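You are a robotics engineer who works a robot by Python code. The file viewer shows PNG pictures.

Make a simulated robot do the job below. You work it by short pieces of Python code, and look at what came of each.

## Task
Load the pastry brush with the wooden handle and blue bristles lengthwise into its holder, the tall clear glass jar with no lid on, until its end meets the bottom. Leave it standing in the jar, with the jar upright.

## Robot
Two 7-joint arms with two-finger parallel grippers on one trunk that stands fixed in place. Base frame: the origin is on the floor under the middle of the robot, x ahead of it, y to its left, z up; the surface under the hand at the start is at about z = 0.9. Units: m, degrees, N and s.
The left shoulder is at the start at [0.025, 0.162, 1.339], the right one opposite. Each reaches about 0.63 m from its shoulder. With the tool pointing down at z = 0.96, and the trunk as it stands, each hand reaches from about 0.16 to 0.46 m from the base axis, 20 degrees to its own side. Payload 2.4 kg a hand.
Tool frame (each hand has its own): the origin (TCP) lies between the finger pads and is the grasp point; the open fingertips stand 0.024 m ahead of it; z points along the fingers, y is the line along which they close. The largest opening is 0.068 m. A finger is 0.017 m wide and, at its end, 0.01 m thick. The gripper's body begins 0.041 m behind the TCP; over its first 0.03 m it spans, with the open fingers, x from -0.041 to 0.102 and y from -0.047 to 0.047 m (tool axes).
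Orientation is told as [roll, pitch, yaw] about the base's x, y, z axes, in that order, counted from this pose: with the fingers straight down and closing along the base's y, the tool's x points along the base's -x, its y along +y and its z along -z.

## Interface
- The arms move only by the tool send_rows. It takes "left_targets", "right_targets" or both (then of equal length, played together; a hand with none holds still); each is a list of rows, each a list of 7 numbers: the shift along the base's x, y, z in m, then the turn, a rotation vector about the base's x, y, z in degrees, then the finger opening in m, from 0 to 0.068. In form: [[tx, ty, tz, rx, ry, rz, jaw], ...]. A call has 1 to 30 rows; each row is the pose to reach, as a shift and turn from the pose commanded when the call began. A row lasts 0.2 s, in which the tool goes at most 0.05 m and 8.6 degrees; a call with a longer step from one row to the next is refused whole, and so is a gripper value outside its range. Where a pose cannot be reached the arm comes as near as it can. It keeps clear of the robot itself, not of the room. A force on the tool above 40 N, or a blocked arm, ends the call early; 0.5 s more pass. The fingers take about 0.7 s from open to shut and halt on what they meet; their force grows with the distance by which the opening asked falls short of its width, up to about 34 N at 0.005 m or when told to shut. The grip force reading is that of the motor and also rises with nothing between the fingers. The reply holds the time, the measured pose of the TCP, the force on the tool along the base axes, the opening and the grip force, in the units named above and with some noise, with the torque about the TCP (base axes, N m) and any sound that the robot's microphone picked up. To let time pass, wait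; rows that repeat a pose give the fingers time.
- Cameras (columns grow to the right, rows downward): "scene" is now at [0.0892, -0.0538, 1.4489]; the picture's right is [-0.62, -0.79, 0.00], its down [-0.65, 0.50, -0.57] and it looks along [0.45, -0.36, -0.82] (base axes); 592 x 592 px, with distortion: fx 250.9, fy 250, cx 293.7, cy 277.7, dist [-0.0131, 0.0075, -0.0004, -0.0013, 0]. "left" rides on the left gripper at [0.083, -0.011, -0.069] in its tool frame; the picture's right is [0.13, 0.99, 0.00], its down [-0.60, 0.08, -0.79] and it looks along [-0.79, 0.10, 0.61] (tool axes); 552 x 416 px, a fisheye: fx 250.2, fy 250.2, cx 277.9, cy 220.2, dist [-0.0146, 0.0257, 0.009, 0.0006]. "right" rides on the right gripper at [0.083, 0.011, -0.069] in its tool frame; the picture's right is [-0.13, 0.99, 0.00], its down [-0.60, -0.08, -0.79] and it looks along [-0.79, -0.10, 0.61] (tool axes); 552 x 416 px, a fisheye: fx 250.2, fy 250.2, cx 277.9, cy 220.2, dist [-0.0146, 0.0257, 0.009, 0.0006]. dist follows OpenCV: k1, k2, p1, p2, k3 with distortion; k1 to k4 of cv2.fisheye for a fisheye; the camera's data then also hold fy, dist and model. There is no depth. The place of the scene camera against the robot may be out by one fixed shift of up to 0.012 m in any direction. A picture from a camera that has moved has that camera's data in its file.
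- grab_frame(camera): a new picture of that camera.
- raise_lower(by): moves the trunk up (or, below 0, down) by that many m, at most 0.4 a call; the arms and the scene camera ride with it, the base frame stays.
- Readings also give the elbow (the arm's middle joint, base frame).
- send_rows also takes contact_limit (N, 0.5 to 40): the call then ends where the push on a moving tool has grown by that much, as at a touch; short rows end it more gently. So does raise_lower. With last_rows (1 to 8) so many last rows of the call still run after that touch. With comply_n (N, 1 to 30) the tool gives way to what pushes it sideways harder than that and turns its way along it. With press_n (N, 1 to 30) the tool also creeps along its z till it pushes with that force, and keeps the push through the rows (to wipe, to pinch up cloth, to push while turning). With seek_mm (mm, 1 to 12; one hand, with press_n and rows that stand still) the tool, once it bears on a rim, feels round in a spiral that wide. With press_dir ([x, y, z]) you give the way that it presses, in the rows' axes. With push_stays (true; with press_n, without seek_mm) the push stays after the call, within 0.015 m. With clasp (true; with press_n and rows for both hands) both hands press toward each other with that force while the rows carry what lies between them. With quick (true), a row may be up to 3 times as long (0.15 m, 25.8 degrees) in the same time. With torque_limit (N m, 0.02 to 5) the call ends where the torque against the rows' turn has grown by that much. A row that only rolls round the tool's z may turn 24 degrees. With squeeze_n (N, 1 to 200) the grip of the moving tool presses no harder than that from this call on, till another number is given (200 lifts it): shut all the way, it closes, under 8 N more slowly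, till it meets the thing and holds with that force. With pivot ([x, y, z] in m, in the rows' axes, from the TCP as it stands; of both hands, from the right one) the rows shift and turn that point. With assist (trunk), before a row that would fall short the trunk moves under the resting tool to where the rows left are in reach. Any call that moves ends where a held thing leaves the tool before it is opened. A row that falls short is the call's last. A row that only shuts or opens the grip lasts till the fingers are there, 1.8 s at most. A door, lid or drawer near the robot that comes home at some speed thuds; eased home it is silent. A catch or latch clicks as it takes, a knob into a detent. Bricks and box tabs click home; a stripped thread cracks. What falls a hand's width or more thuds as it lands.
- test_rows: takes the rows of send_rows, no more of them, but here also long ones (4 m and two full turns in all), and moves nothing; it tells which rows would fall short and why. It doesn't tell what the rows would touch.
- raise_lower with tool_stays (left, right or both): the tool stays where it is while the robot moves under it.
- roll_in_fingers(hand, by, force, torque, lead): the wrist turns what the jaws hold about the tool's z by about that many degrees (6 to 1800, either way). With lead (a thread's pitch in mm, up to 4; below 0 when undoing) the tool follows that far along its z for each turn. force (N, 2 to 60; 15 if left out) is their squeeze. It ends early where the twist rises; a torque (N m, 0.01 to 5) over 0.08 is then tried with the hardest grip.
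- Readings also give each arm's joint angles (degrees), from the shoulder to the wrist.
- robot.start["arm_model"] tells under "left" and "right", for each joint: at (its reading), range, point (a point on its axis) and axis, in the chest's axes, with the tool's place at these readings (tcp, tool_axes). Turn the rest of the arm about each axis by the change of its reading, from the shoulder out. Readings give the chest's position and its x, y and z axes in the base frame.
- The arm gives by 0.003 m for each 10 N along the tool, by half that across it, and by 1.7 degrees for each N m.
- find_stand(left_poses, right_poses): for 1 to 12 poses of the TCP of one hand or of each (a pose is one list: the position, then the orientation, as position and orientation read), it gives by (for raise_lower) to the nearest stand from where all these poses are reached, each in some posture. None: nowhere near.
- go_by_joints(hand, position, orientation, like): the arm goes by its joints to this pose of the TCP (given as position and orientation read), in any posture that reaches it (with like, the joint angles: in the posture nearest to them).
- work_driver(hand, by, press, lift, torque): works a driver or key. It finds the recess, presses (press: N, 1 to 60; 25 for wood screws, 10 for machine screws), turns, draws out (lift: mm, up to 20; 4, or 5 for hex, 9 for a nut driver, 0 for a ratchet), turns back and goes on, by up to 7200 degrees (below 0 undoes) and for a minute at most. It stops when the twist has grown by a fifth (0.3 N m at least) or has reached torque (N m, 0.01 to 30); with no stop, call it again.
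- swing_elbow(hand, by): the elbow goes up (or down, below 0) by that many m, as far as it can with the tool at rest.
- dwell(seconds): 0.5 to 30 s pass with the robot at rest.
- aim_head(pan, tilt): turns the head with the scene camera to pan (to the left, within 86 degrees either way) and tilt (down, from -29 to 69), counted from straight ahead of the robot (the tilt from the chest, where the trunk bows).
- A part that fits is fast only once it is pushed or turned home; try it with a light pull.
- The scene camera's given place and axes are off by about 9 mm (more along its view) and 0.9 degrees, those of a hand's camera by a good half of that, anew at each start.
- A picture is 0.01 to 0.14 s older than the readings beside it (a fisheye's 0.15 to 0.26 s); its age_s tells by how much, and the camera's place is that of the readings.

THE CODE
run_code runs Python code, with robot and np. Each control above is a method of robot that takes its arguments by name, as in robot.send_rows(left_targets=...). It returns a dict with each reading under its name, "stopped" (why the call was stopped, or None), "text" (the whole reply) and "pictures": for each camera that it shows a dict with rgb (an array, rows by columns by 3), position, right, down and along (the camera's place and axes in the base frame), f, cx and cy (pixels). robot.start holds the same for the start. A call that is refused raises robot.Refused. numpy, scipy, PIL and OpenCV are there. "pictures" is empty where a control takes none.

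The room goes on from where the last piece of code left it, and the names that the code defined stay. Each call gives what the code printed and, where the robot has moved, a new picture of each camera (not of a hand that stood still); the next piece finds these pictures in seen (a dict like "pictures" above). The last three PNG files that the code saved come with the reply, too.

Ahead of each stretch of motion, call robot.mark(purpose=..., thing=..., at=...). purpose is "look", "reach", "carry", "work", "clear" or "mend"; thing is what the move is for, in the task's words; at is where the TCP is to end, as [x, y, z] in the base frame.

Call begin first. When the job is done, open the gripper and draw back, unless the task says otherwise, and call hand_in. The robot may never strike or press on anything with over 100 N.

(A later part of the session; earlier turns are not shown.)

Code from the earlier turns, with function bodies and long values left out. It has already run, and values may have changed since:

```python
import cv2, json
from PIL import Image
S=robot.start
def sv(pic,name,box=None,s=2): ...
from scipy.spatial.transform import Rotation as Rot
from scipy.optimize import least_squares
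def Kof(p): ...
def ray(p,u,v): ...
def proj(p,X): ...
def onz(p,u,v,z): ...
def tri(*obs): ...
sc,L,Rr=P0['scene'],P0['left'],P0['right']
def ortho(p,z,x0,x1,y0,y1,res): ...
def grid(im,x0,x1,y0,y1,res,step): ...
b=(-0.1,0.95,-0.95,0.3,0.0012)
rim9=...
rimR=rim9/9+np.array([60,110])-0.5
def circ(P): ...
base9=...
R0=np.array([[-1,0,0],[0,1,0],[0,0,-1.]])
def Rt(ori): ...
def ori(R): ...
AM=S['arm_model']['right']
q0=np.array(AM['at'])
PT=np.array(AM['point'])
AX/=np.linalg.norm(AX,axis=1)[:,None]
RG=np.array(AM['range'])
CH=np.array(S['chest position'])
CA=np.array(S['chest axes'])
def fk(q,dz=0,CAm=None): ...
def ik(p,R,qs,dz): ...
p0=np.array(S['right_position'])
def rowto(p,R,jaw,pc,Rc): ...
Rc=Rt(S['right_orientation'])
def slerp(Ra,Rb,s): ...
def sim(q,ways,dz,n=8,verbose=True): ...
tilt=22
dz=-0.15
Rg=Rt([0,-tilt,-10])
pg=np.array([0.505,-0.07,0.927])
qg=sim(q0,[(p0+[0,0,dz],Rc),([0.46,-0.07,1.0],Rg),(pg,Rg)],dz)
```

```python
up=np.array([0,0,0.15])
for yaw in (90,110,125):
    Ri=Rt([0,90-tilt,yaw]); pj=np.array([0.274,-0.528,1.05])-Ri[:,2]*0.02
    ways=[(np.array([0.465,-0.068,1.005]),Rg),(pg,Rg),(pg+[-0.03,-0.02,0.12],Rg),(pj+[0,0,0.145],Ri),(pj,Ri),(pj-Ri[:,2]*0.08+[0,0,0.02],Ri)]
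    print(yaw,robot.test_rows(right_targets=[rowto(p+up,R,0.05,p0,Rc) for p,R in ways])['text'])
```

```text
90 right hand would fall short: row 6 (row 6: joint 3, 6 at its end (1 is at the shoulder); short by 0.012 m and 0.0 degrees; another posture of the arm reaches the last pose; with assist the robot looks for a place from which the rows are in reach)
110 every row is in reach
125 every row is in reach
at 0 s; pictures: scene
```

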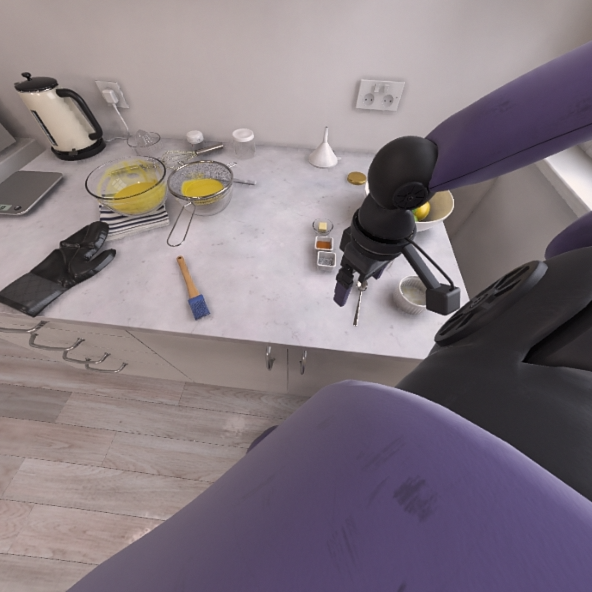

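```python
cur={'p':p0.copy(),'R':Rc.copy(),'j':0.068}
def ease(n):
    t=np.linspace(0,1,n+1)[1:]; return 0.5*t+0.5*(3*t**2-2*t**3)
def play(poses,test=False,**kw):
    rows=[[float(x) for x in rowto(p,R,j,cur['p'],cur['R'])] for p,R,j in poses]
    if test: return robot.test_rows(right_targets=rows)['text']
    r=robot.send_rows(right_targets=rows,**kw)
    if r['stopped']: cur.update(p=np.array(r['right_position']),R=Rt(r['right_orientation']),j=poses[-1][2])
    else: cur.update(p=np.array(poses[-1][0]),R=poses[-1][1],j=poses[-1][2])
    print(r['text']); return r
def line(p,R,j,n):
    return [(cur['p']+(np.array(p)-cur['p'])*s,slerp(cur['R'],R,s),cur['j']+(j-cur['j'])*s) for s in ease(n)]
Rg=Rt([0,-22,-10.5])
robot.mark(purpose='reach',thing='pastry brush',at=[0.475,-0.069,1.15])
r1=play(line([0.475,-0.069,1.15],Rg,0.05,10))
```

```text
clock: 2.7
left_position: [0.3784, 0.2533, 1.1647]
left_orientation: [-0.1, 0.1, -0.1]
left_ft_force: [0.1, -0.3, 0.6]
left_torque: [-0.04, 0.01, 0.04]
left_opening: 0.0679
left_grip_force: 0.2
left_joint angles: [68.5, 54.6, -58.9, 91.1, 77.1, -102.2, 31.6]
left_elbow: [0.1775, 0.3437, 1.2911]
right_position: [0.3919, -0.1215, 1.1501]
right_orientation: [-0.3, -16.1, -7.5]
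right_ft_force: [-1.2, -1.1, 0.3]
right_torque: [-0.02, -0.01, -0.01]
right_opening: 0.0541
right_grip_force: 0.0
right_joint angles: [-65.8, 145.9, 52.4, 105.6, 85.5, -58.3, 78.3]
right_elbow: [0.2226, -0.2788, 1.4054]
right hand out of reach, approached as far as the arm can: row 7 (row 7: joint 1, 2 at its end (1 is at the shoulder); short by 0.007 m and 0.0 degrees)
right joints allow a turn about the tool's z of: [90.0, -240.0]
trunk travel left (down, up): [-0.552, 0.298]
chest position: [0.0103, 0.0011, 1.3386]
chest axes: [[0.9997, 0.0, -0.023], [0.0, 1.0, -0.0007], [0.023, 0.0007, 0.9997]]
head pan, tilt: [-38.1, 54.8]
at 3 s; pictures: scene, right
```

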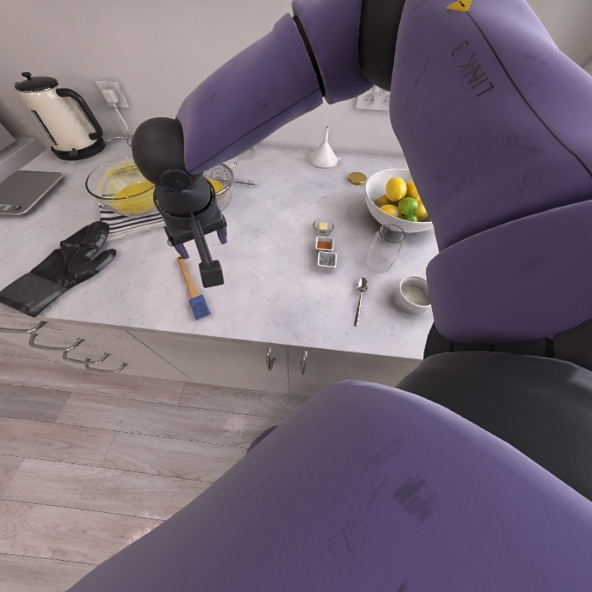

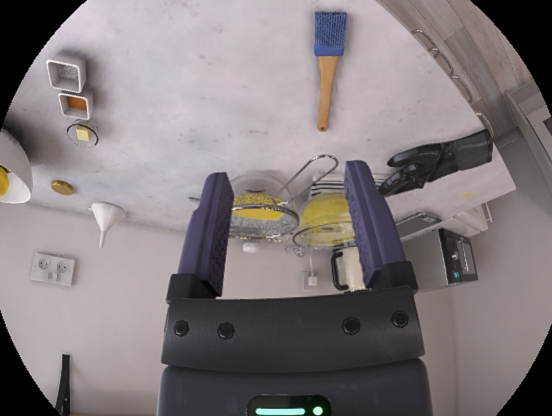

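```python
print(r1['stopped'])
P1=dict(seen)
cur.update(p=np.array(r1['right_position']),R=Rt(r1['right_orientation']),j=0.054)
def avg(cam,n=4):
    ps=[robot.grab_frame(camera=cam)['pictures'][cam] for _ in range(n)]
    p=dict(ps[-1]); p['rgb']=np.mean([x['rgb'] for x in ps],0).round().astype(np.uint8); return p
sc1=avg('scene'); R1=avg('right')
sv(sc1,'a.png',(340,200,430,290),11); sv(R1,'b.png',(265,0,405,140),7)
q1=np.array(r1['right_joint angles'])
# family of postures at the pregrasp
for seed in ([62,10,-67,55,40,-70,50],[62,30,-40,60,60,-80,50],[60,50,-50,70,70,-85,50],[40,80,-30,70,85,-75,50],[0,110,10,70,85,-75,60]):
    q,e,er=ik(np.array([0.475,-0.069,1.15]),Rg,np.array(seed,float),0); print(np.round(q),round(e,1),fk(q)[2][3])
print(play(line([0.475,-0.069,1.15],Rg,0.05,5),test=True))
```

```text
None
[ 71.  16. -63.  71.  45. -91.  56.] 0.0 [ 0.2508 -0.2042  1.267 ]
[ 69.  15. -59.  71.  42. -92.  55.] 0.0 [ 0.2493 -0.2008  1.2607]
[ 73.  16. -67.  71.  48. -89.  58.] 0.0 [ 0.2522 -0.2073  1.2738]
[ 71.  16. -64.  71.  46. -90.  57.] 0.0 [ 0.2514 -0.2055  1.2697]
[-66. 147.  55.  98.  83. -53.  77.] 68.8 [ 0.2262 -0.275   1.4073]
right hand would fall short: row 1, 2, 3, 4, 5 (row 1: joint 1, 2 at its end (1 is at the shoulder); short by 0.012 m and 1.0 degrees; another posture of the arm reaches the last pose; with assist the robot looks for a place from which the rows are in reach)
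at 3 s; pictures: scene, a.png, b.png
```

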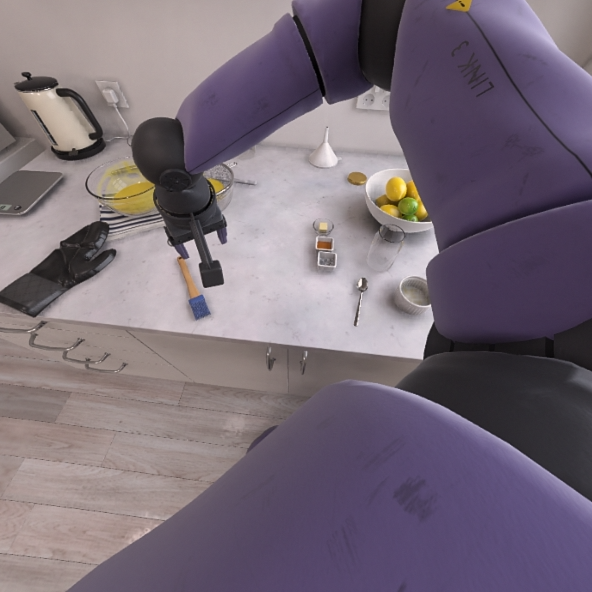

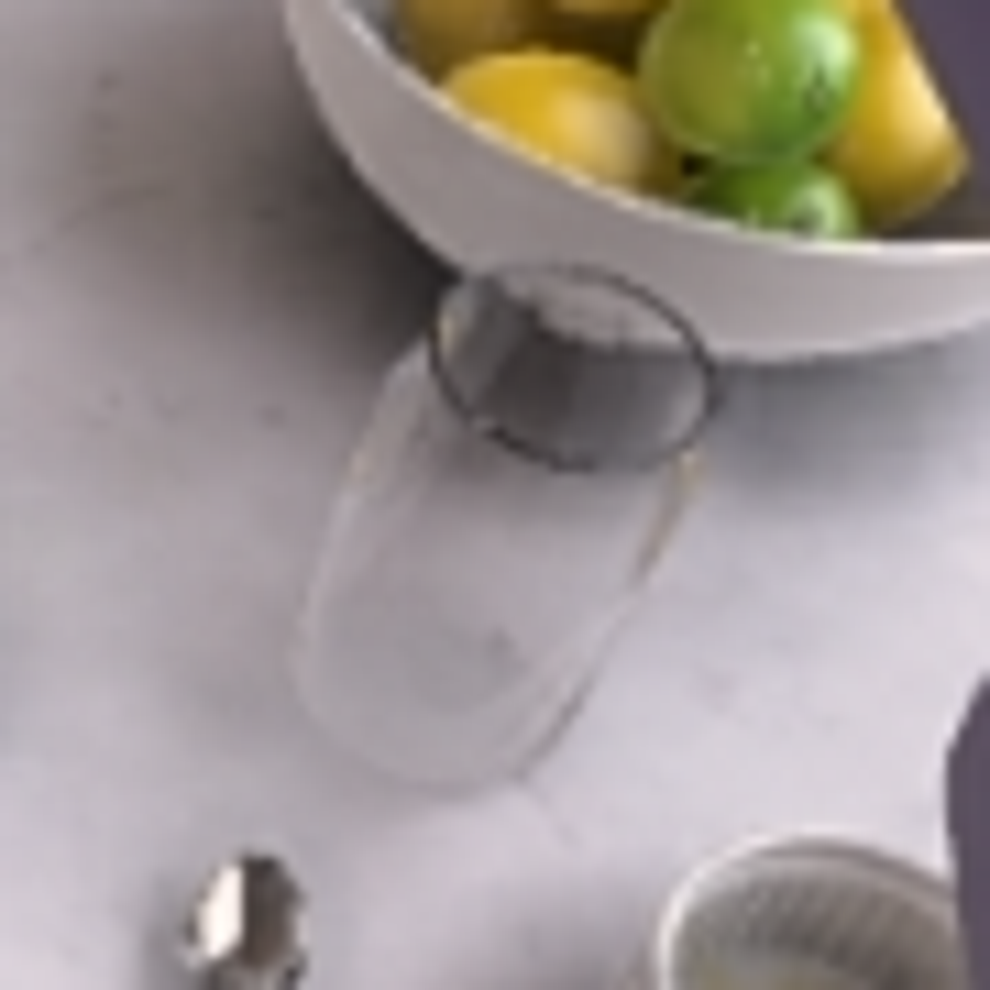

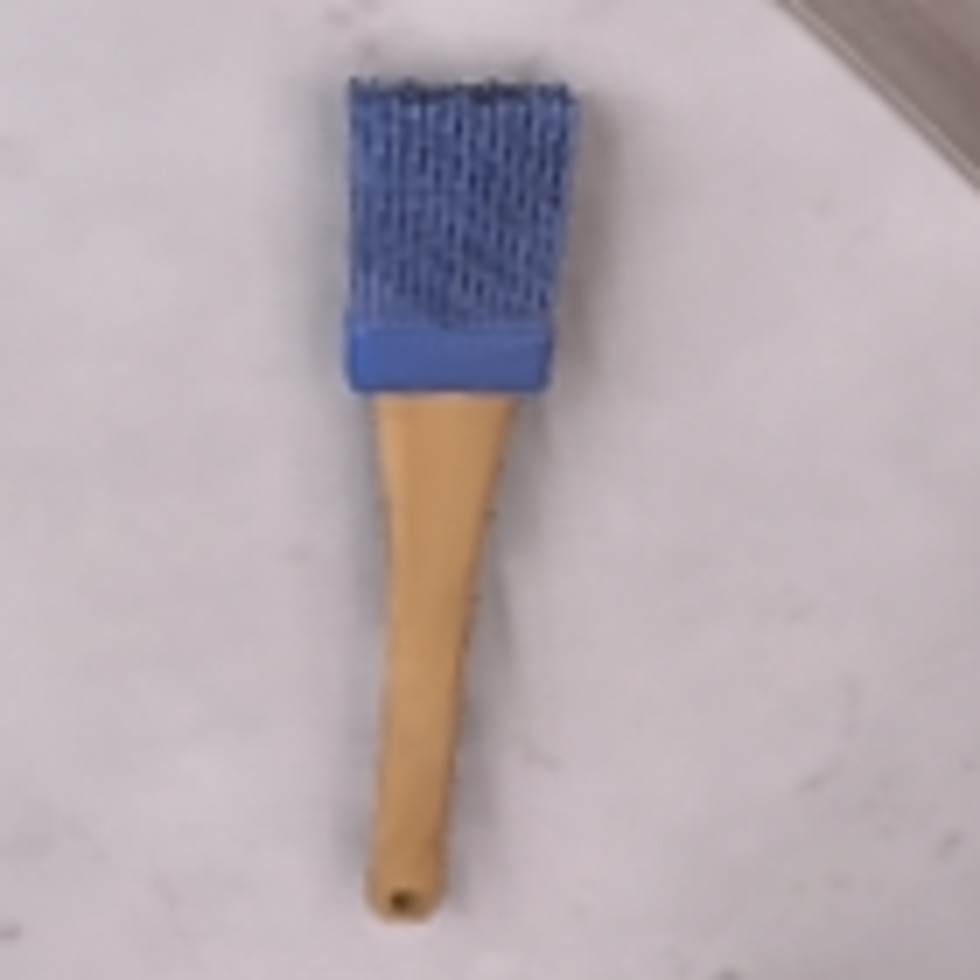

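```python
def px(u,v,box,s): return (box[0]+u/s-0.5,box[1]+v/s-0.5)
bx=(265,0)
hole=px(402,901,bx,7); cA=px(351,85,bx,7); cB=px(579,96,bx,7); nA=px(376,395,bx,7); nB=px(514,397,bx,7); end=px(402,922,bx,7)
print('hole',tri((R1,*hole),(L,98.5,175.5),(Rr,340+241/8-.5,150+765/8-.5)),tri((R1,*hole),(Rr,340+241/8-.5,150+765/8-.5)))
print('cA',tri((R1,*cA),(L,70,88.5),(Rr,340+455/8-.5,150+275/8-.5)),tri((R1,*cA),(Rr,340+455/8-.5,150+275/8-.5)))
print('cB',tri((R1,*cB),(L,89,88),(Rr,340+583/8-.5,150+295/8-.5)),tri((R1,*cB),(Rr,340+583/8-.5,150+295/8-.5)))
print('neck',tri((R1,*((np.array(nA)+nB)/2)),(L,86.3,119)))
for n,k in dict(hole=hole,cA=cA,cB=cB,nA=nA,nB=nB,end=end).items(): print(n,onz(R1,*k,0.905))
qt,e,_=ik(np.array([0.475,-0.069,1.15]),Rg,np.array([71,16,-64,71,46,-90,57.]),0)
for s in np.linspace(0,1,9):
    a,T,pts=fk(q1+(qt-q1)*s); print(round(s,2),a,T[:,2],pts[3])
rimS=np.array([px(u,v,(340,200),11) for u,v in [(435,345),(452,295),(510,268),(590,270),(650,297),(700,350),(712,395),(690,440),(640,465),(570,463),(500,435),(455,395)]])
for z in (1.0,1.01,1.02,1.03): print(z,circ(np.array([onz(sc1,u,v,z) for u,v in rimS])))
```

```text
hole (array([ 0.624 , -0.0983,  0.9021]), [0.0009, 0.0027, 0.0031]) (array([ 0.6247, -0.0986,  0.9032]), [0.0019, 0.0019])
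cA (array([ 0.4203, -0.0789,  0.9006]), [0.0045, 0.0037, 0.0011]) (array([ 0.416 , -0.0799,  0.9036]), [0.0024, 0.0024])
cB (array([ 0.4273, -0.0418,  0.8999]), [0.0032, 0.0009, 0.0029]) (array([ 0.4237, -0.044 ,  0.9047]), [0.0027, 0.0027])
neck (array([ 0.4852, -0.0708,  0.8972]), [0.0012, 0.0012])
hole [ 0.6204 -0.0975  0.905 ]
cA [ 0.4138 -0.0783  0.905 ]
cB [ 0.4217 -0.0421  0.905 ]
nA [ 0.4762 -0.084   0.905 ]
nB [ 0.4812 -0.0589  0.905 ]
end [ 0.6282 -0.0984  0.905 ]
0.0 [ 0.3865 -0.1231  1.1509] [ 0.2783 -0.0414 -0.9596] [ 0.2239 -0.2795  1.4062]
0.12 [ 0.4129 -0.2842  1.211 ] [ 0.3878 -0.2892 -0.8752] [ 0.1641 -0.3366  1.4293]
0.25 [ 0.3738 -0.4114  1.2315] [ 0.3443 -0.4173 -0.841 ] [ 0.1014 -0.378   1.4135]
0.38 [ 0.3222 -0.4761  1.1931] [ 0.2573 -0.3936 -0.8825] [ 0.0587 -0.3994  1.3639]
0.5 [ 0.3045 -0.4685  1.1208] [ 0.1983 -0.253  -0.9469] [ 0.052  -0.3983  1.2986]
0.62 [ 0.3337 -0.3993  1.0598] [ 0.1728 -0.0791 -0.9818] [ 0.0837 -0.3747  1.2414]
0.75 [ 0.39   -0.2926  1.0437] [ 0.1694  0.0365 -0.9849] [ 0.142  -0.3313  1.2132]
0.88 [ 0.4436 -0.1757  1.0784] [ 0.2161  0.0378 -0.9756] [ 0.2054 -0.2727  1.2238]
1.0 [ 0.475 -0.069  1.15 ] [ 0.3683 -0.0683 -0.9272] [ 0.2512 -0.2051  1.2689]
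1.0 (array([ 0.2955, -0.5279,  0.0317]), np.float64(0.0010637106132311488))
1.01 (array([ 0.291 , -0.5173,  0.031 ]), np.float64(0.0010400410408476155))
1.02 (array([ 0.2864, -0.5067,  0.0303]), np.float64(0.001016371468286082))
1.03 (array([ 0.2819, -0.4961,  0.0296]), np.float64(0.0009927018959210061))
at 3 s; pictures: none, as the robot has not moved
```

```python
pre=np.array([0.468,-0.069,1.15])
robot.mark(purpose='reach',thing='pastry brush',at=pre.tolist())
try:
    r2=robot.go_by_joints(hand='right',position=pre.tolist(),orientation=[0,-22,-10.5],like=[75,17,-70,73,50,-88,58])
    print(r2['text']); cur.update(p=pre.copy(),R=Rg.copy())
except robot.Refused as e: print('refused',e)
```

```text
clock: 6.8
left_position: [0.3782, 0.2537, 1.1648]
left_orientation: [-0.1, 0.1, 0.0]
left_ft_force: [0.2, -0.4, -0.8]
left_torque: [0.02, 0.03, -0.02]
left_opening: 0.0679
left_grip_force: 0.0
left_joint angles: [69.2, 54.9, -59.7, 91.4, 77.6, -102.0, 31.9]
left_elbow: [0.1714, 0.3445, 1.2927]
right_position: [0.4677, -0.0683, 1.1506]
right_orientation: [-0.2, -21.9, -10.6]
right_ft_force: [0.5, -0.5, 1.1]
right_torque: [0.03, -0.01, 0.02]
right_opening: 0.0541
right_grip_force: 0.1
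right_joint angles: [71.9, 18.9, -66.7, 77.7, 48.5, -91.3, 61.2]
right_elbow: [0.2458, -0.2183, 1.2718]
trunk travel left (down, up): [-0.552, 0.298]
chest position: [0.0119, 0.0022, 1.339]
chest axes: [[0.9997, 0.0, -0.0236], [0.0, 1.0, -0.0013], [0.0236, 0.0013, 0.9997]]
head pan, tilt: [-38.1, 54.8]
at 7 s; pictures: scene, right
```

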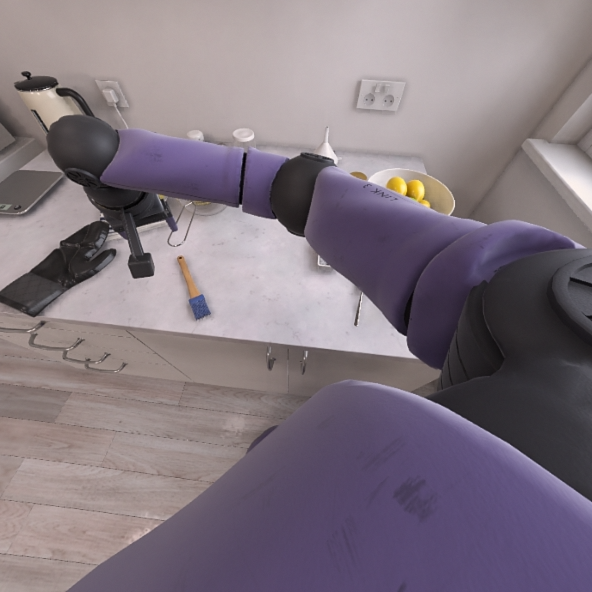

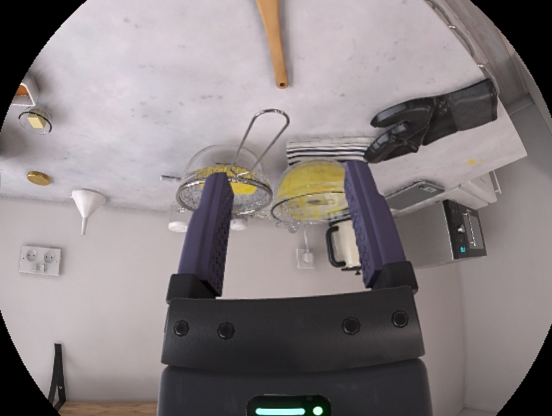

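```python
R2=avg('right')
def chain(ways,ns,j):
    out=[];pa,Ra=cur['p'],cur['R']
    for (pb,Rb),n in zip(ways,ns):
        out+=[(pa+(np.array(pb)-pa)*s,slerp(Ra,Rb,s),j) for s in np.linspace(0,1,n+1)[1:]]; pa,Ra=np.array(pb),Rb
    return out
pg=np.array([0.487,-0.073,0.925]); res={}
for yaw in (100,110,120,130):
    Ri=Rt([0,90-22,yaw]); pj=np.array([0.274,-0.528,1.045])-Ri[:,2]*0.02
    ways=[(pg,Rg),(pg+[-0.02,-0.01,0.12],Rg),(pj+[0,0,0.14],Ri),(pj,Ri),(pj-Ri[:,2]*0.08+[0,0,0.02],Ri)]
    res[yaw]=play(chain([(p+up,R) for p,R in ways],[2,3,18,4,3],0.05),test=True); print(yaw,res[yaw])
if any('every row' in t for t in res.values()):
    robot.mark(purpose='reach',thing='pastry brush',at=[0.468,-0.069,1.0])
    r3=robot.raise_lower(by=-0.15); print(r3['text'])
    cur['p']=cur['p']+np.array([0,0,r3['chest position'][2]-r2['chest position'][2]])
```

```text
100 every row is in reach
110 every row is in reach
120 every row is in reach
130 every row is in reach
clock: 9.1
left_position: [0.3771, 0.2517, 1.0169]
left_orientation: [-0.1, 0.1, 0.0]
left_ft_force: [-1.5, 0.7, -0.4]
left_torque: [0.02, -0.03, -0.01]
left_opening: 0.0679
left_grip_force: 0.2
left_joint angles: [58.4, 50.9, -39.6, 95.5, 69.2, -112.0, 30.8]
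left_elbow: [0.1828, 0.3385, 1.1123]
right_position: [0.4676, -0.0689, 0.999]
right_orientation: [-0.1, -21.9, -10.7]
right_ft_force: [0.4, 0.4, -0.7]
right_torque: [-0.05, 0.01, -0.01]
right_opening: 0.0541
right_grip_force: 0.1
right_joint angles: [60.7, 12.0, -44.4, 82.4, 29.3, -103.2, 50.7]
right_elbow: [0.249, -0.1918, 1.0751]
trunk travel left (down, up): [-0.402, 0.448]
chest position: [0.0207, 0.0007, 1.1885]
chest axes: [[0.9977, -0.0001, -0.0678], [0.0, 1.0, -0.0013], [0.0678, 0.0013, 0.9977]]
head pan, tilt: [-38.1, 54.8]
at 9 s; pictures: scene, right, left
```

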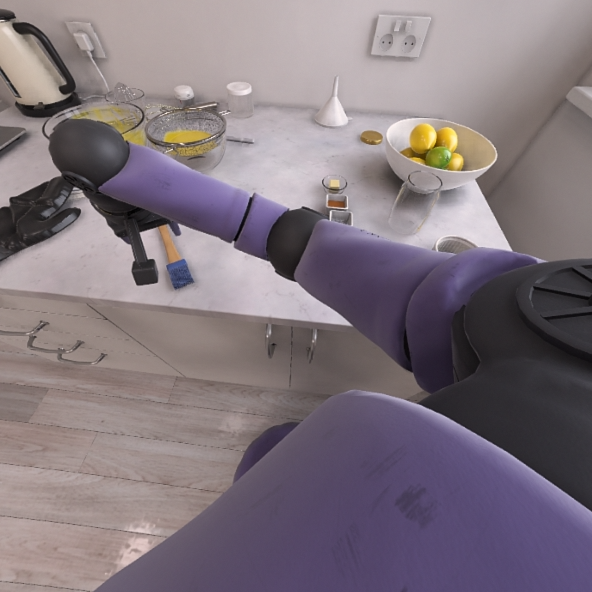

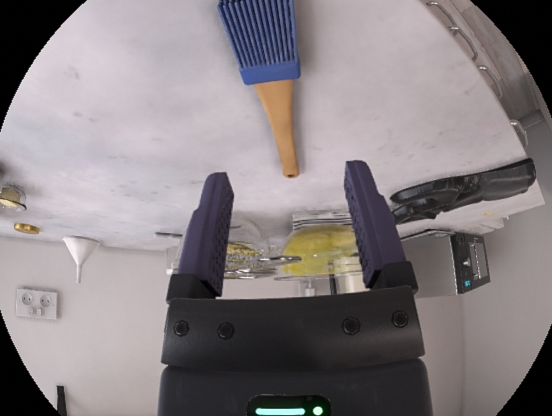

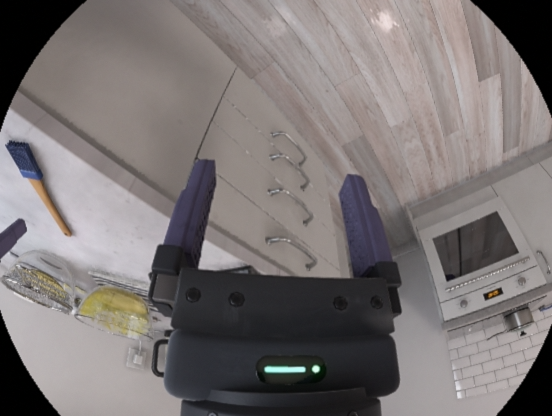

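```python
R3=avg('right'); sc3=avg('scene'); L3=avg('left')
sv(R3,'a.png',(180,0,400,220),5); sv(sc3,'b.png',(370,155,460,245),11); sv(L3,'c.png',(0,125,130,265),8)
```

```text
at 9 s; pictures: a.png, b.png, c.png
```

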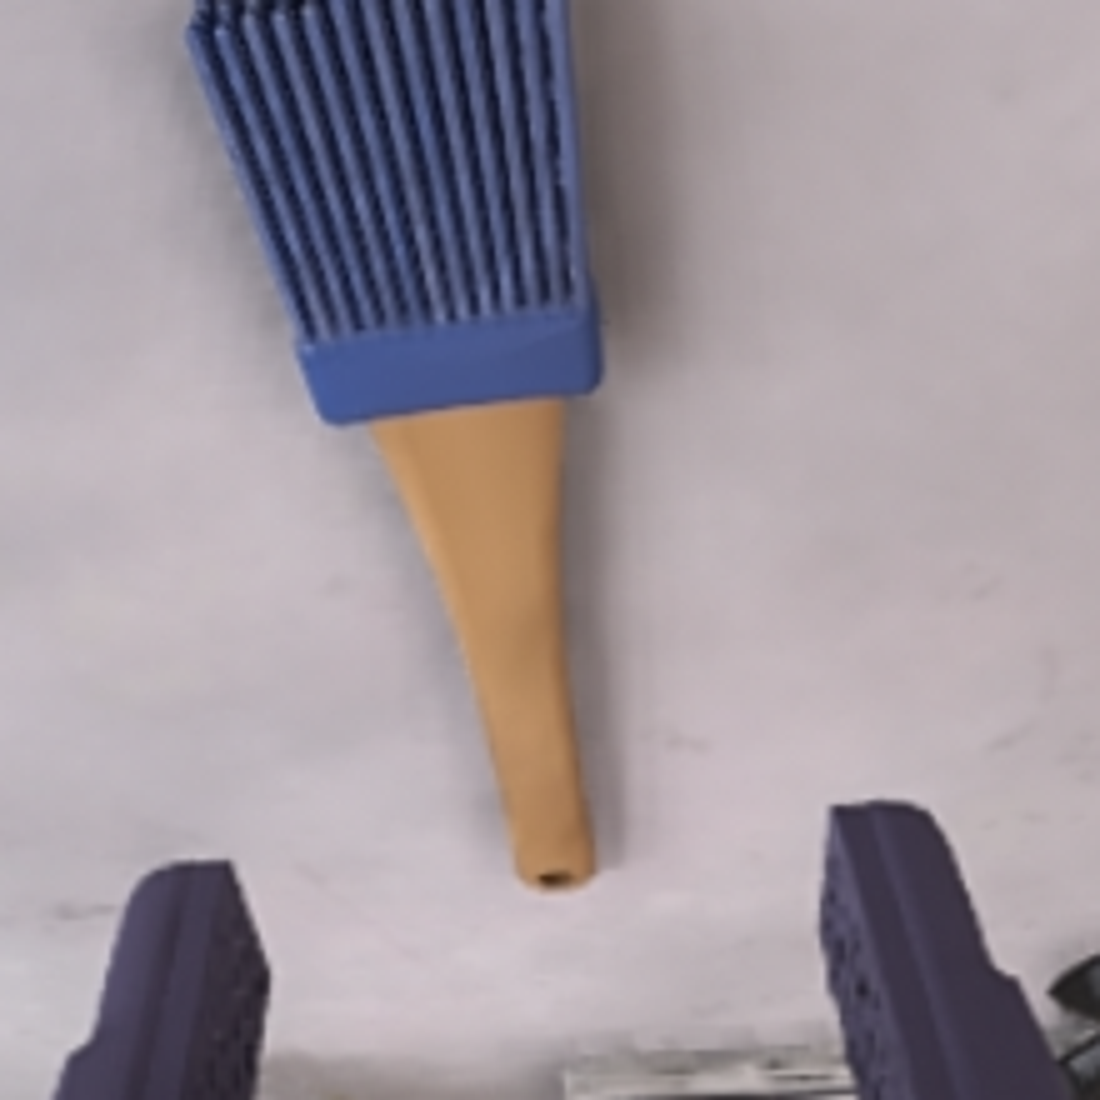

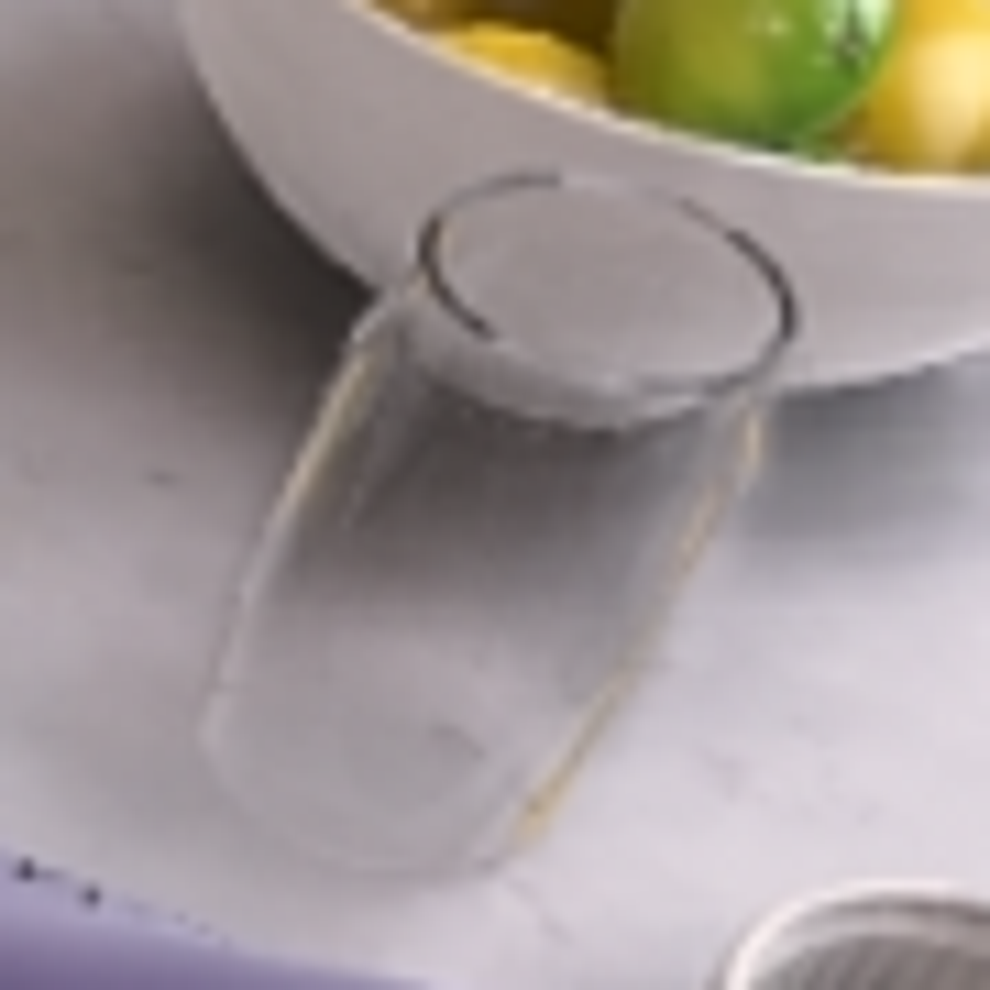

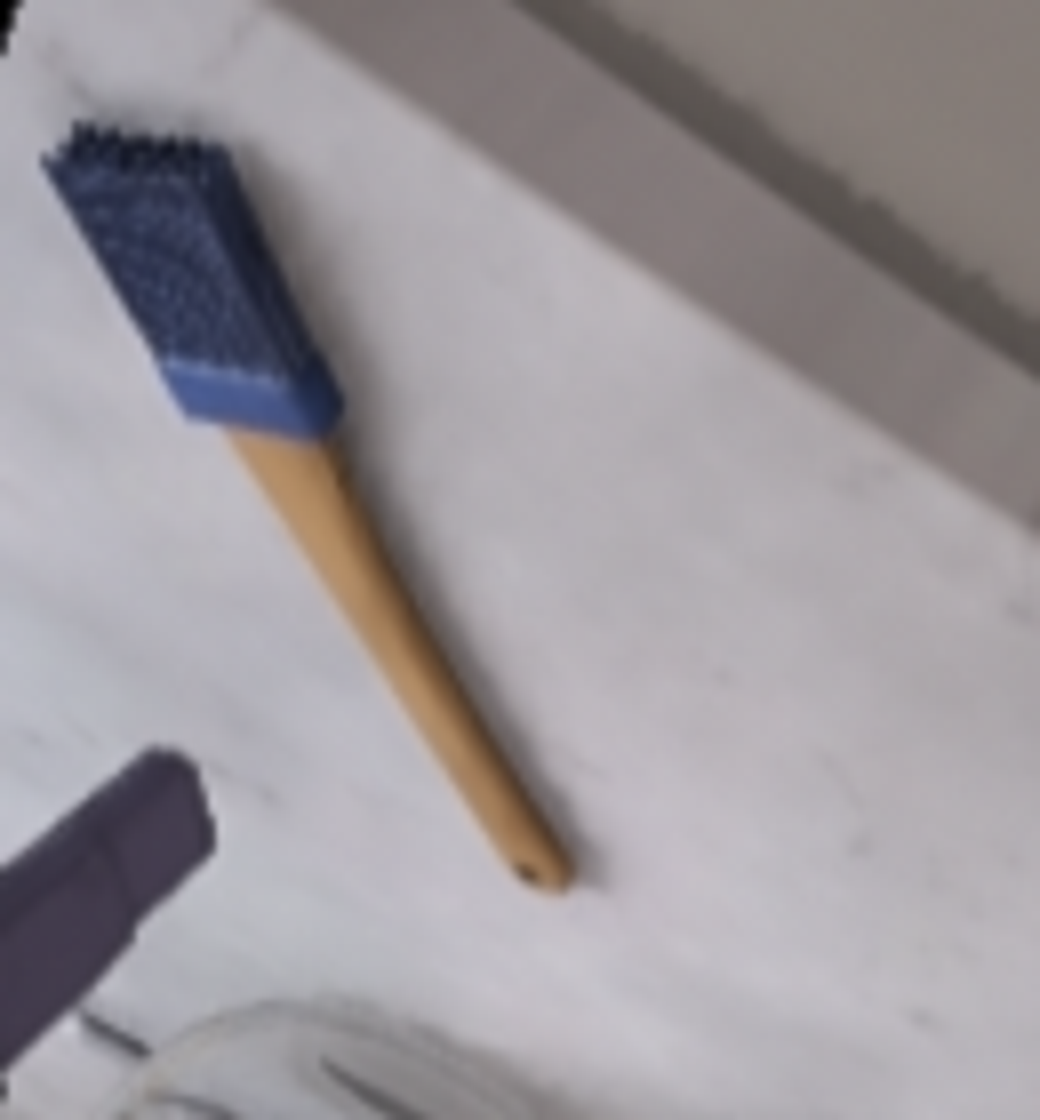

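```python
views={'Rr':(Rr,'r'),'R1':(R1,'r'),'R2':(R2,'r'),'R3':(R3,'r'),'L':(L,'l'),'L3':(L3,'l'),'sc':(sc,'s'),'sc1':(sc1,'s'),'sc3':(sc3,'s')}
b=(0.15,0.75,-0.62,0.1,0.0015)
ims=[]
for k in ['Rr','R1','R2','R3','L3','sc1']:
    im=ortho(views[k][0],0.895,*b).astype(np.float32).mean(2)
    hp=im-cv2.GaussianBlur(im,(0,0),8); ims.append(np.clip(128+hp*9,0,255).astype(np.uint8))
Image.fromarray(np.vstack([np.hstack(ims[:3]),np.hstack(ims[3:])])).save('a.png')
sv(R2,'b.png',(230,0,330,100),8)
```

```text
at 9 s; pictures: a.png, b.png
```

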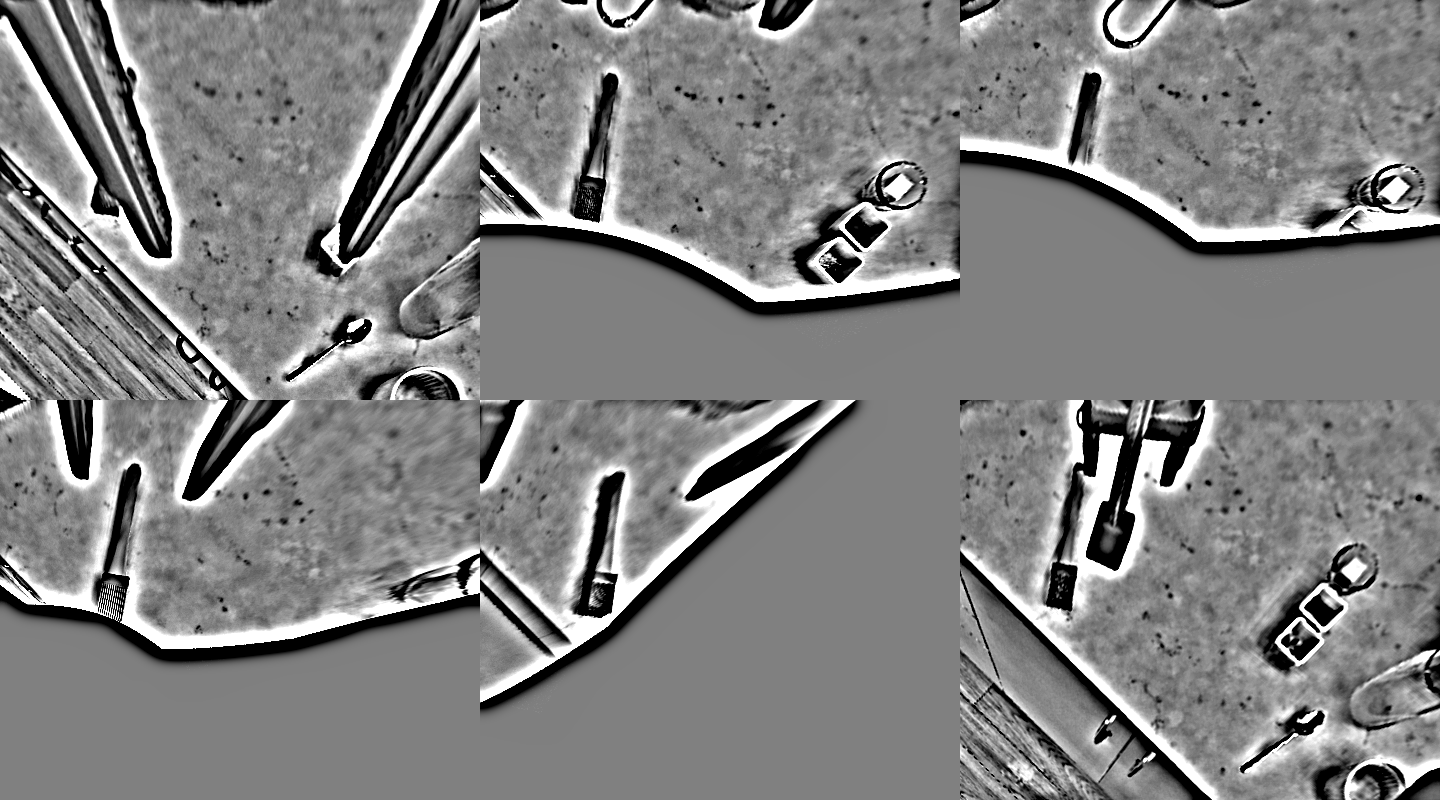

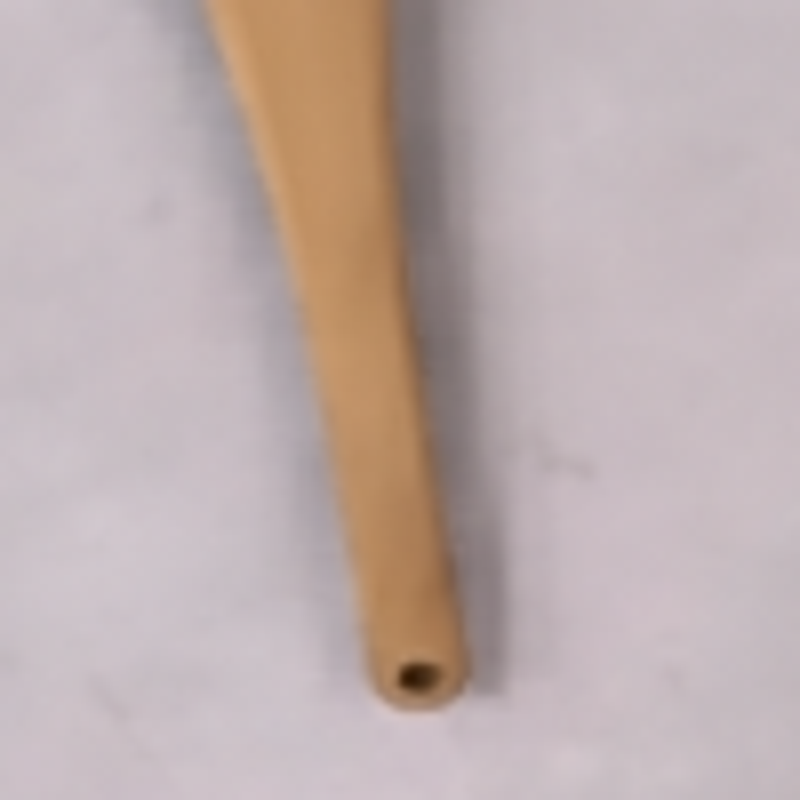

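```python
b=(0.1,0.8,-0.75,0.12,0.0015); Z0=0.895
HP={};OK={}
for k,(p,_) in views.items():
    if k=='sc': continue
    o=ortho(p,Z0,*b).astype(np.float32); im=o.mean(2)
    hp=cv2.GaussianBlur(im,(0,0),1.2)-cv2.GaussianBlur(im,(0,0),4)
    gr=np.abs(im-cv2.GaussianBlur(im,(0,0),5))
    bad=(gr>28)|(im<120)
    HP[k]=hp; OK[k]=cv2.dilate(bad.astype(np.uint8),np.ones((13,13)))==0
def W(r,c): return np.array([b[1]-r*b[4],b[3]-c*b[4],Z0])
M=[];h=16;sr=18
import itertools
for ka,kb in itertools.combinations(HP,2):
    n=0
    for r in range(h+sr,HP[ka].shape[0]-h-sr,16):
        for c in range(h+sr,HP[ka].shape[1]-h-sr,16):
            X=W(r,c)
            if X[1]>X[0]-0.47 or not OK[ka][r-h:r+h+1,c-h:c+h+1].all(): continue
            T=HP[ka][r-h:r+h+1,c-h:c+h+1]
            cc=cv2.matchTemplate(HP[kb][r-h-sr:r+h+sr+1,c-h-sr:c+h+sr+1],T,cv2.TM_CCOEFF_NORMED)
            i,j=np.unravel_index(cc.argmax(),cc.shape)
            if cc[i,j]<0.72 or min(i,j)==0 or max(i,j)==2*sr: continue
            r2_,c2_=r+i-sr,c+j-sr
            if not OK[kb][r2_-h:r2_+h+1,c2_-h:c2_+h+1].all(): continue
            di=0.5*(cc[i-1,j]-cc[i+1,j])/(cc[i-1,j]-2*cc[i,j]+cc[i+1,j]); dj=0.5*(cc[i,j-1]-cc[i,j+1])/(cc[i,j-1]-2*cc[i,j]+cc[i,j+1])
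            M.append((ka,proj(views[ka][0],X)[0],kb,proj(views[kb][0],W(r2_+di,c2_+dj))[0])); n+=1
    print(ka,kb,n,end='; ')
def corr(p,e):
    A=np.stack([p['right'],p['down'],p['along']],1); B=A@Rot.from_rotvec(e[3:]).as_matrix()
    q=dict(p); q.update(position=p['position']+A@e[:3],right=B[:,0],down=B[:,1],along=B[:,2]); return q
def loc(p,uv):
    o,d=ray(p,*uv); return np.linalg.solve(np.stack([p['right'],p['down'],p['along']],1),d)
ML=[(ka,loc(views[ka][0],a),kb,loc(views[kb][0],c)) for ka,a,kb,c in M]
idx={'r':0,'l':6,'s':12}
p3=np.array(r3['right_position']); T3=Rt(r3['right_orientation'])
tipsX=np.array([p3+T3@[0.0085,-0.027,0.024],p3+T3@[0.0085,0.027,0.024]])
tipsU=np.array([px(231,861,(180,0),5),px(831,806,(180,0),5)])
print('\ntips',proj(R3,tipsX),tipsU)
def resid(x):
    C={k:corr(p,x[idx[t]:idx[t]+6]) for k,(p,t) in views.items()}
    B={k:(c['position'],np.stack([c['right'],c['down'],c['along']],1)) for k,c in C.items()}
    out=[]
    for ka,a,kb,c in ML:
        o,A=B[ka]; d=A@a; Xa=o+d*(x[18]-o[2])/d[2]
        o,A=B[kb]; d=A@c; Xb=o+d*(x[18]-o[2])/d[2]
        out+=list((Xa-Xb)[:2]/0.003)
    out+=list(x[:18]/np.array(([0.003]*3+[0.006]*3)*2+[0.008]*3+[0.01]*3))
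    out.append((proj(C['R3'],tipsX)-tipsU)[:,0].mean()/1.0)
    return np.array(out)
sol=least_squares(resid,np.r_[np.zeros(18),0.895],loss='soft_l1',x_scale=0.005); E=sol.x
print(E[:18].reshape(3,6),E[18],np.median(np.abs(sol.fun))*0.003)
def cc_(p,t): return corr(p,E[idx[t]:idx[t]+6])
C={k:cc_(p,t) for k,(p,t) in views.items()}
print('tips',proj(C['R3'],tipsX),tipsU)
o3=(180,0);ol=(0,125)
print('hole',tri((C['R1'],*hole),(C['R2'],*px(419,677,(230,0),8)),(C['R3'],*px(554,878,o3,5)),(C['L3'],*px(527,873,ol,8))))
print('ferA',tri((C['R1'],*px(351,390,bx,7)),(C['R3'],*px(326,425,o3,5)),(C['L3'],*px(187,417,ol,8))))
print('ferB',tri((C['R1'],*px(546,391,bx,7)),(C['R3'],*px(599,391,o3,5)),(C['L3'],*px(315,441,ol,8))))
print('ferA0',tri((C['R1'],*px(347,325,bx,7)),(C['R3'],*px(298,347,o3,5)),(C['L3'],*px(158,364,ol,8))))
rimS3=np.array([px(u,v,(370,155),11) for u,v in [(428,250),(440,212),(490,186),(550,179),(690,207),(745,243),(780,285),(789,320),(770,355),(720,383),(650,385),(490,335),(450,300)]])
def rimres(q):
    out=[]
    for k,U in (('Rr',rimR),('sc1',rimS),('sc3',rimS3)):
        P=np.array([onz(C[k],u,v,q[3]) for u,v in U]); out+=list(np.hypot(P[:,0]-q[0],P[:,1]-q[1])-q[2])
    return np.array(out)
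s=least_squares(rimres,[0.28,-0.53,0.03,1.01]); print('rim',s.x,np.abs(s.fun).max())
print('base',circ(np.array([onz(C['Rr'],u,v,E[18]+0.002) for u,v in base9])))
bb=(0.40,0.65,-0.13,-0.02,0.0003)
Image.fromarray(np.hstack([grid(ortho(C[k],E[18]+0.008,*bb),*bb,0.02) for k in ('R1','R3','sc1')])).save('a.png')
```

```text
Rr R1 128; Rr R2 104; Rr R3 83; Rr L 65; Rr L3 12; Rr sc1 148; Rr sc3 53; R1 R2 222; R1 R3 175; R1 L 110; R1 L3 38; R1 sc1 178; R1 sc3 103; R2 R3 160; R2 L 84; R2 L3 27; R2 sc1 67; R2 sc3 27; R3 L 44; R3 L3 15; R3 sc1 44; R3 sc3 17; L L3 54; L sc1 57; L sc3 6; L3 sc1 26; L3 sc3 3; sc1 sc3 140; 
tips [[220.6669 165.2548]
 [329.4885 154.1848]] [[225.7 171.7]
 [345.7 160.7]]
[[-0.0049 -0.0009  0.0015  0.0026 -0.0024  0.0016]
 [ 0.0024  0.0008 -0.0002  0.0027 -0.0244 -0.0002]
 [ 0.0106  0.004   0.0026 -0.0006  0.0241  0.0102]] 0.8993922848155913 0.001631046088216015
tips [[230.1258 166.8133]
 [340.6544 156.1438]] [[225.7 171.7]
 [345.7 160.7]]
hole (array([ 0.6149, -0.1026,  0.9082]), [0.0011, 0.0014, 0.0015, 0.0005])
ferA (array([ 0.4716, -0.093 ,  0.9086]), [0.0016, 0.0006, 0.002])
ferB (array([ 0.4764, -0.0583,  0.9102]), [0.001, 0.0006, 0.001])
ferA0 (array([ 0.4588, -0.0912,  0.9077]), [0.0021, 0.0009, 0.0028])
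rim [ 0.2652 -0.5234  0.0303  1.0178] 0.0026925563183820347
base (array([ 0.2686, -0.5274,  0.0316]), np.float64(0.0032878936567318218))
at 9 s; pictures: a.png
```

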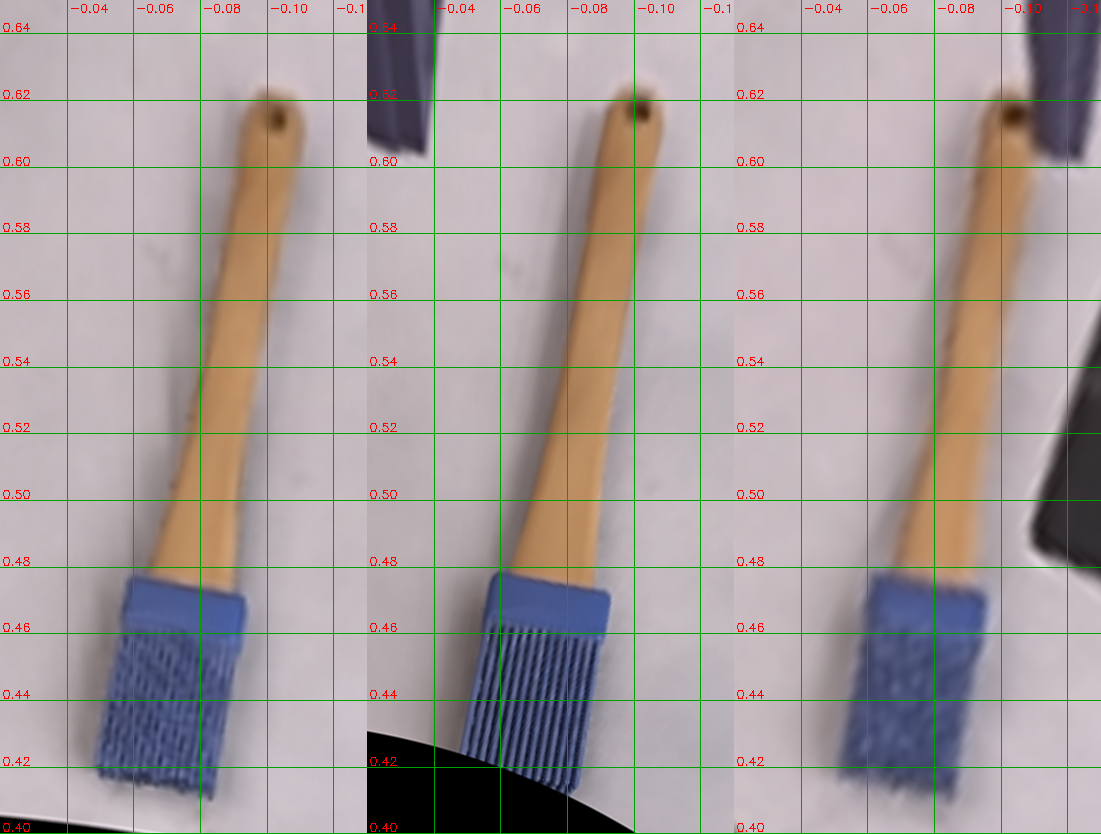

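```python
pg=np.array([0.4806,-0.0767,0.9245])
cur['p']=np.array([0.468,-0.069,0.9995])
robot.mark(purpose='reach',thing='pastry brush',at=pg.tolist())
ps=line(pg+[0,0,0.011],Rg,0.045,4)
t=play(ps+[(pg,Rg,0.045)],test=True); print(t)
if 'every row' in t:
    r=play(ps)
    off=np.array(r['right_position'])-cur['p']; print('off',off)
    if not r['stopped'] and np.abs(off).max()<0.003:
        r4=play(line(pg,Rg,0.045,4),contact_limit=3.5)
```

```text
every row is in reach
clock: 10.7
left_position: [0.3787, 0.2528, 1.0144]
left_orientation: [-0.1, 0.1, 0.0]
left_ft_force: [0.4, 0.0, 0.0]
left_torque: [-0.03, 0.0, 0.03]
left_opening: 0.0679
left_grip_force: 0.0
left_joint angles: [58.4, 50.9, -39.7, 95.4, 69.1, -111.9, 30.7]
left_elbow: [0.1799, 0.3364, 1.106]
right_position: [0.4793, -0.0769, 0.9352]
right_orientation: [0.0, -21.8, -10.8]
right_ft_force: [-0.2, 0.4, 0.0]
right_torque: [0.0, 0.01, 0.0]
right_opening: 0.0441
right_grip_force: 0.1
right_joint angles: [55.5, 11.6, -46.3, 72.4, 26.0, -89.7, 47.9]
right_elbow: [0.2329, -0.1939, 1.0564]
right joints allow a turn about the tool's z of: [160.0, -240.0]
trunk travel left (down, up): [-0.402, 0.448]
chest position: [0.0208, 0.0007, 1.1885]
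chest axes: [[0.9977, -0.0001, -0.0679], [0.0, 1.0, -0.0012], [0.0679, 0.0012, 0.9977]]
head pan, tilt: [-38.1, 54.8]
off [-0.0013 -0.0002 -0.0003]
clock: 11.9
left_position: [0.3786, 0.2526, 1.0145]
left_orientation: [-0.1, 0.1, 0.0]
left_ft_force: [-0.6, 0.2, 1.0]
left_torque: [-0.03, -0.01, 0.04]
left_opening: 0.0679
left_grip_force: 0.0
left_joint angles: [58.4, 50.9, -39.7, 95.4, 69.1, -111.9, 30.7]
left_elbow: [0.1799, 0.3364, 1.106]
right_position: [0.4822, -0.0768, 0.926]
right_orientation: [0.0, -21.9, -10.8]
right_ft_force: [0.3, -0.4, 3.2]
right_torque: [-0.06, -0.01, 0.01]
right_opening: 0.0441
right_grip_force: 0.3
right_joint angles: [54.8, 11.3, -46.6, 71.0, 25.4, -87.8, 47.8]
right_elbow: [0.2302, -0.1896, 1.054]
right joints allow a turn about the tool's z of: [160.0, -240.0]
trunk travel left (down, up): [-0.402, 0.448]
chest position: [0.0208, 0.0006, 1.1885]
chest axes: [[0.9977, -0.0001, -0.0678], [0.0, 1.0, -0.0012], [0.0678, 0.0012, 0.9977]]
head pan, tilt: [-38.1, 54.8]
at 12 s; pictures: scene, right
```

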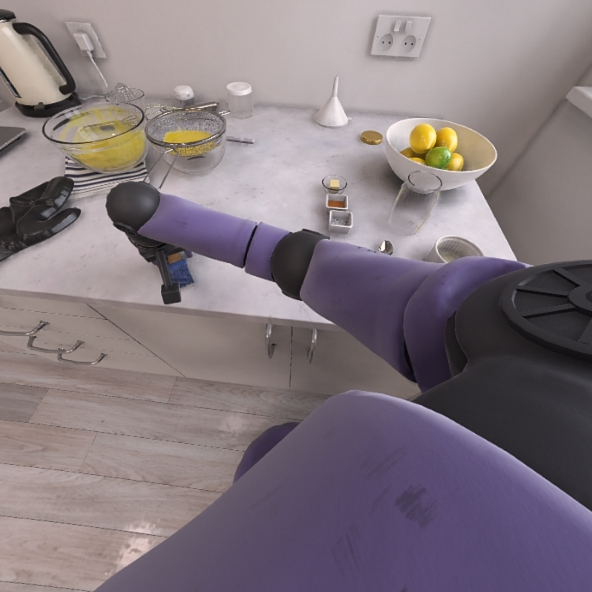

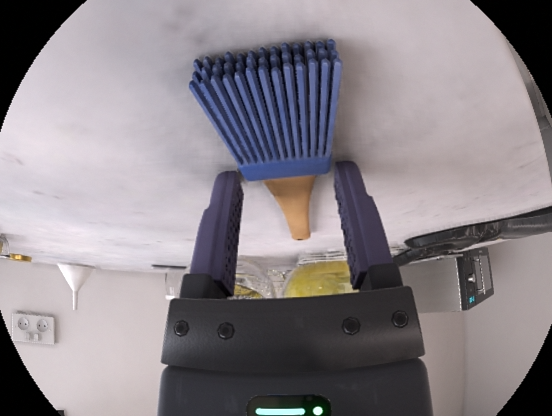

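```python
print(r4['stopped'])
R4=cc_(avg('right'),'r'); L4=cc_(avg('left'),'l')
sv(R4,'a.png',(180,60,400,280),5); sv(L4,'c.png',(0,125,130,265),8)
print(onz(R4,243,181,0.911),onz(R4,331,172,0.911))
```

```text
None
[ 0.4688 -0.0946  0.911 ] [ 0.4751 -0.058   0.911 ]
at 12 s; pictures: a.png, c.png
```

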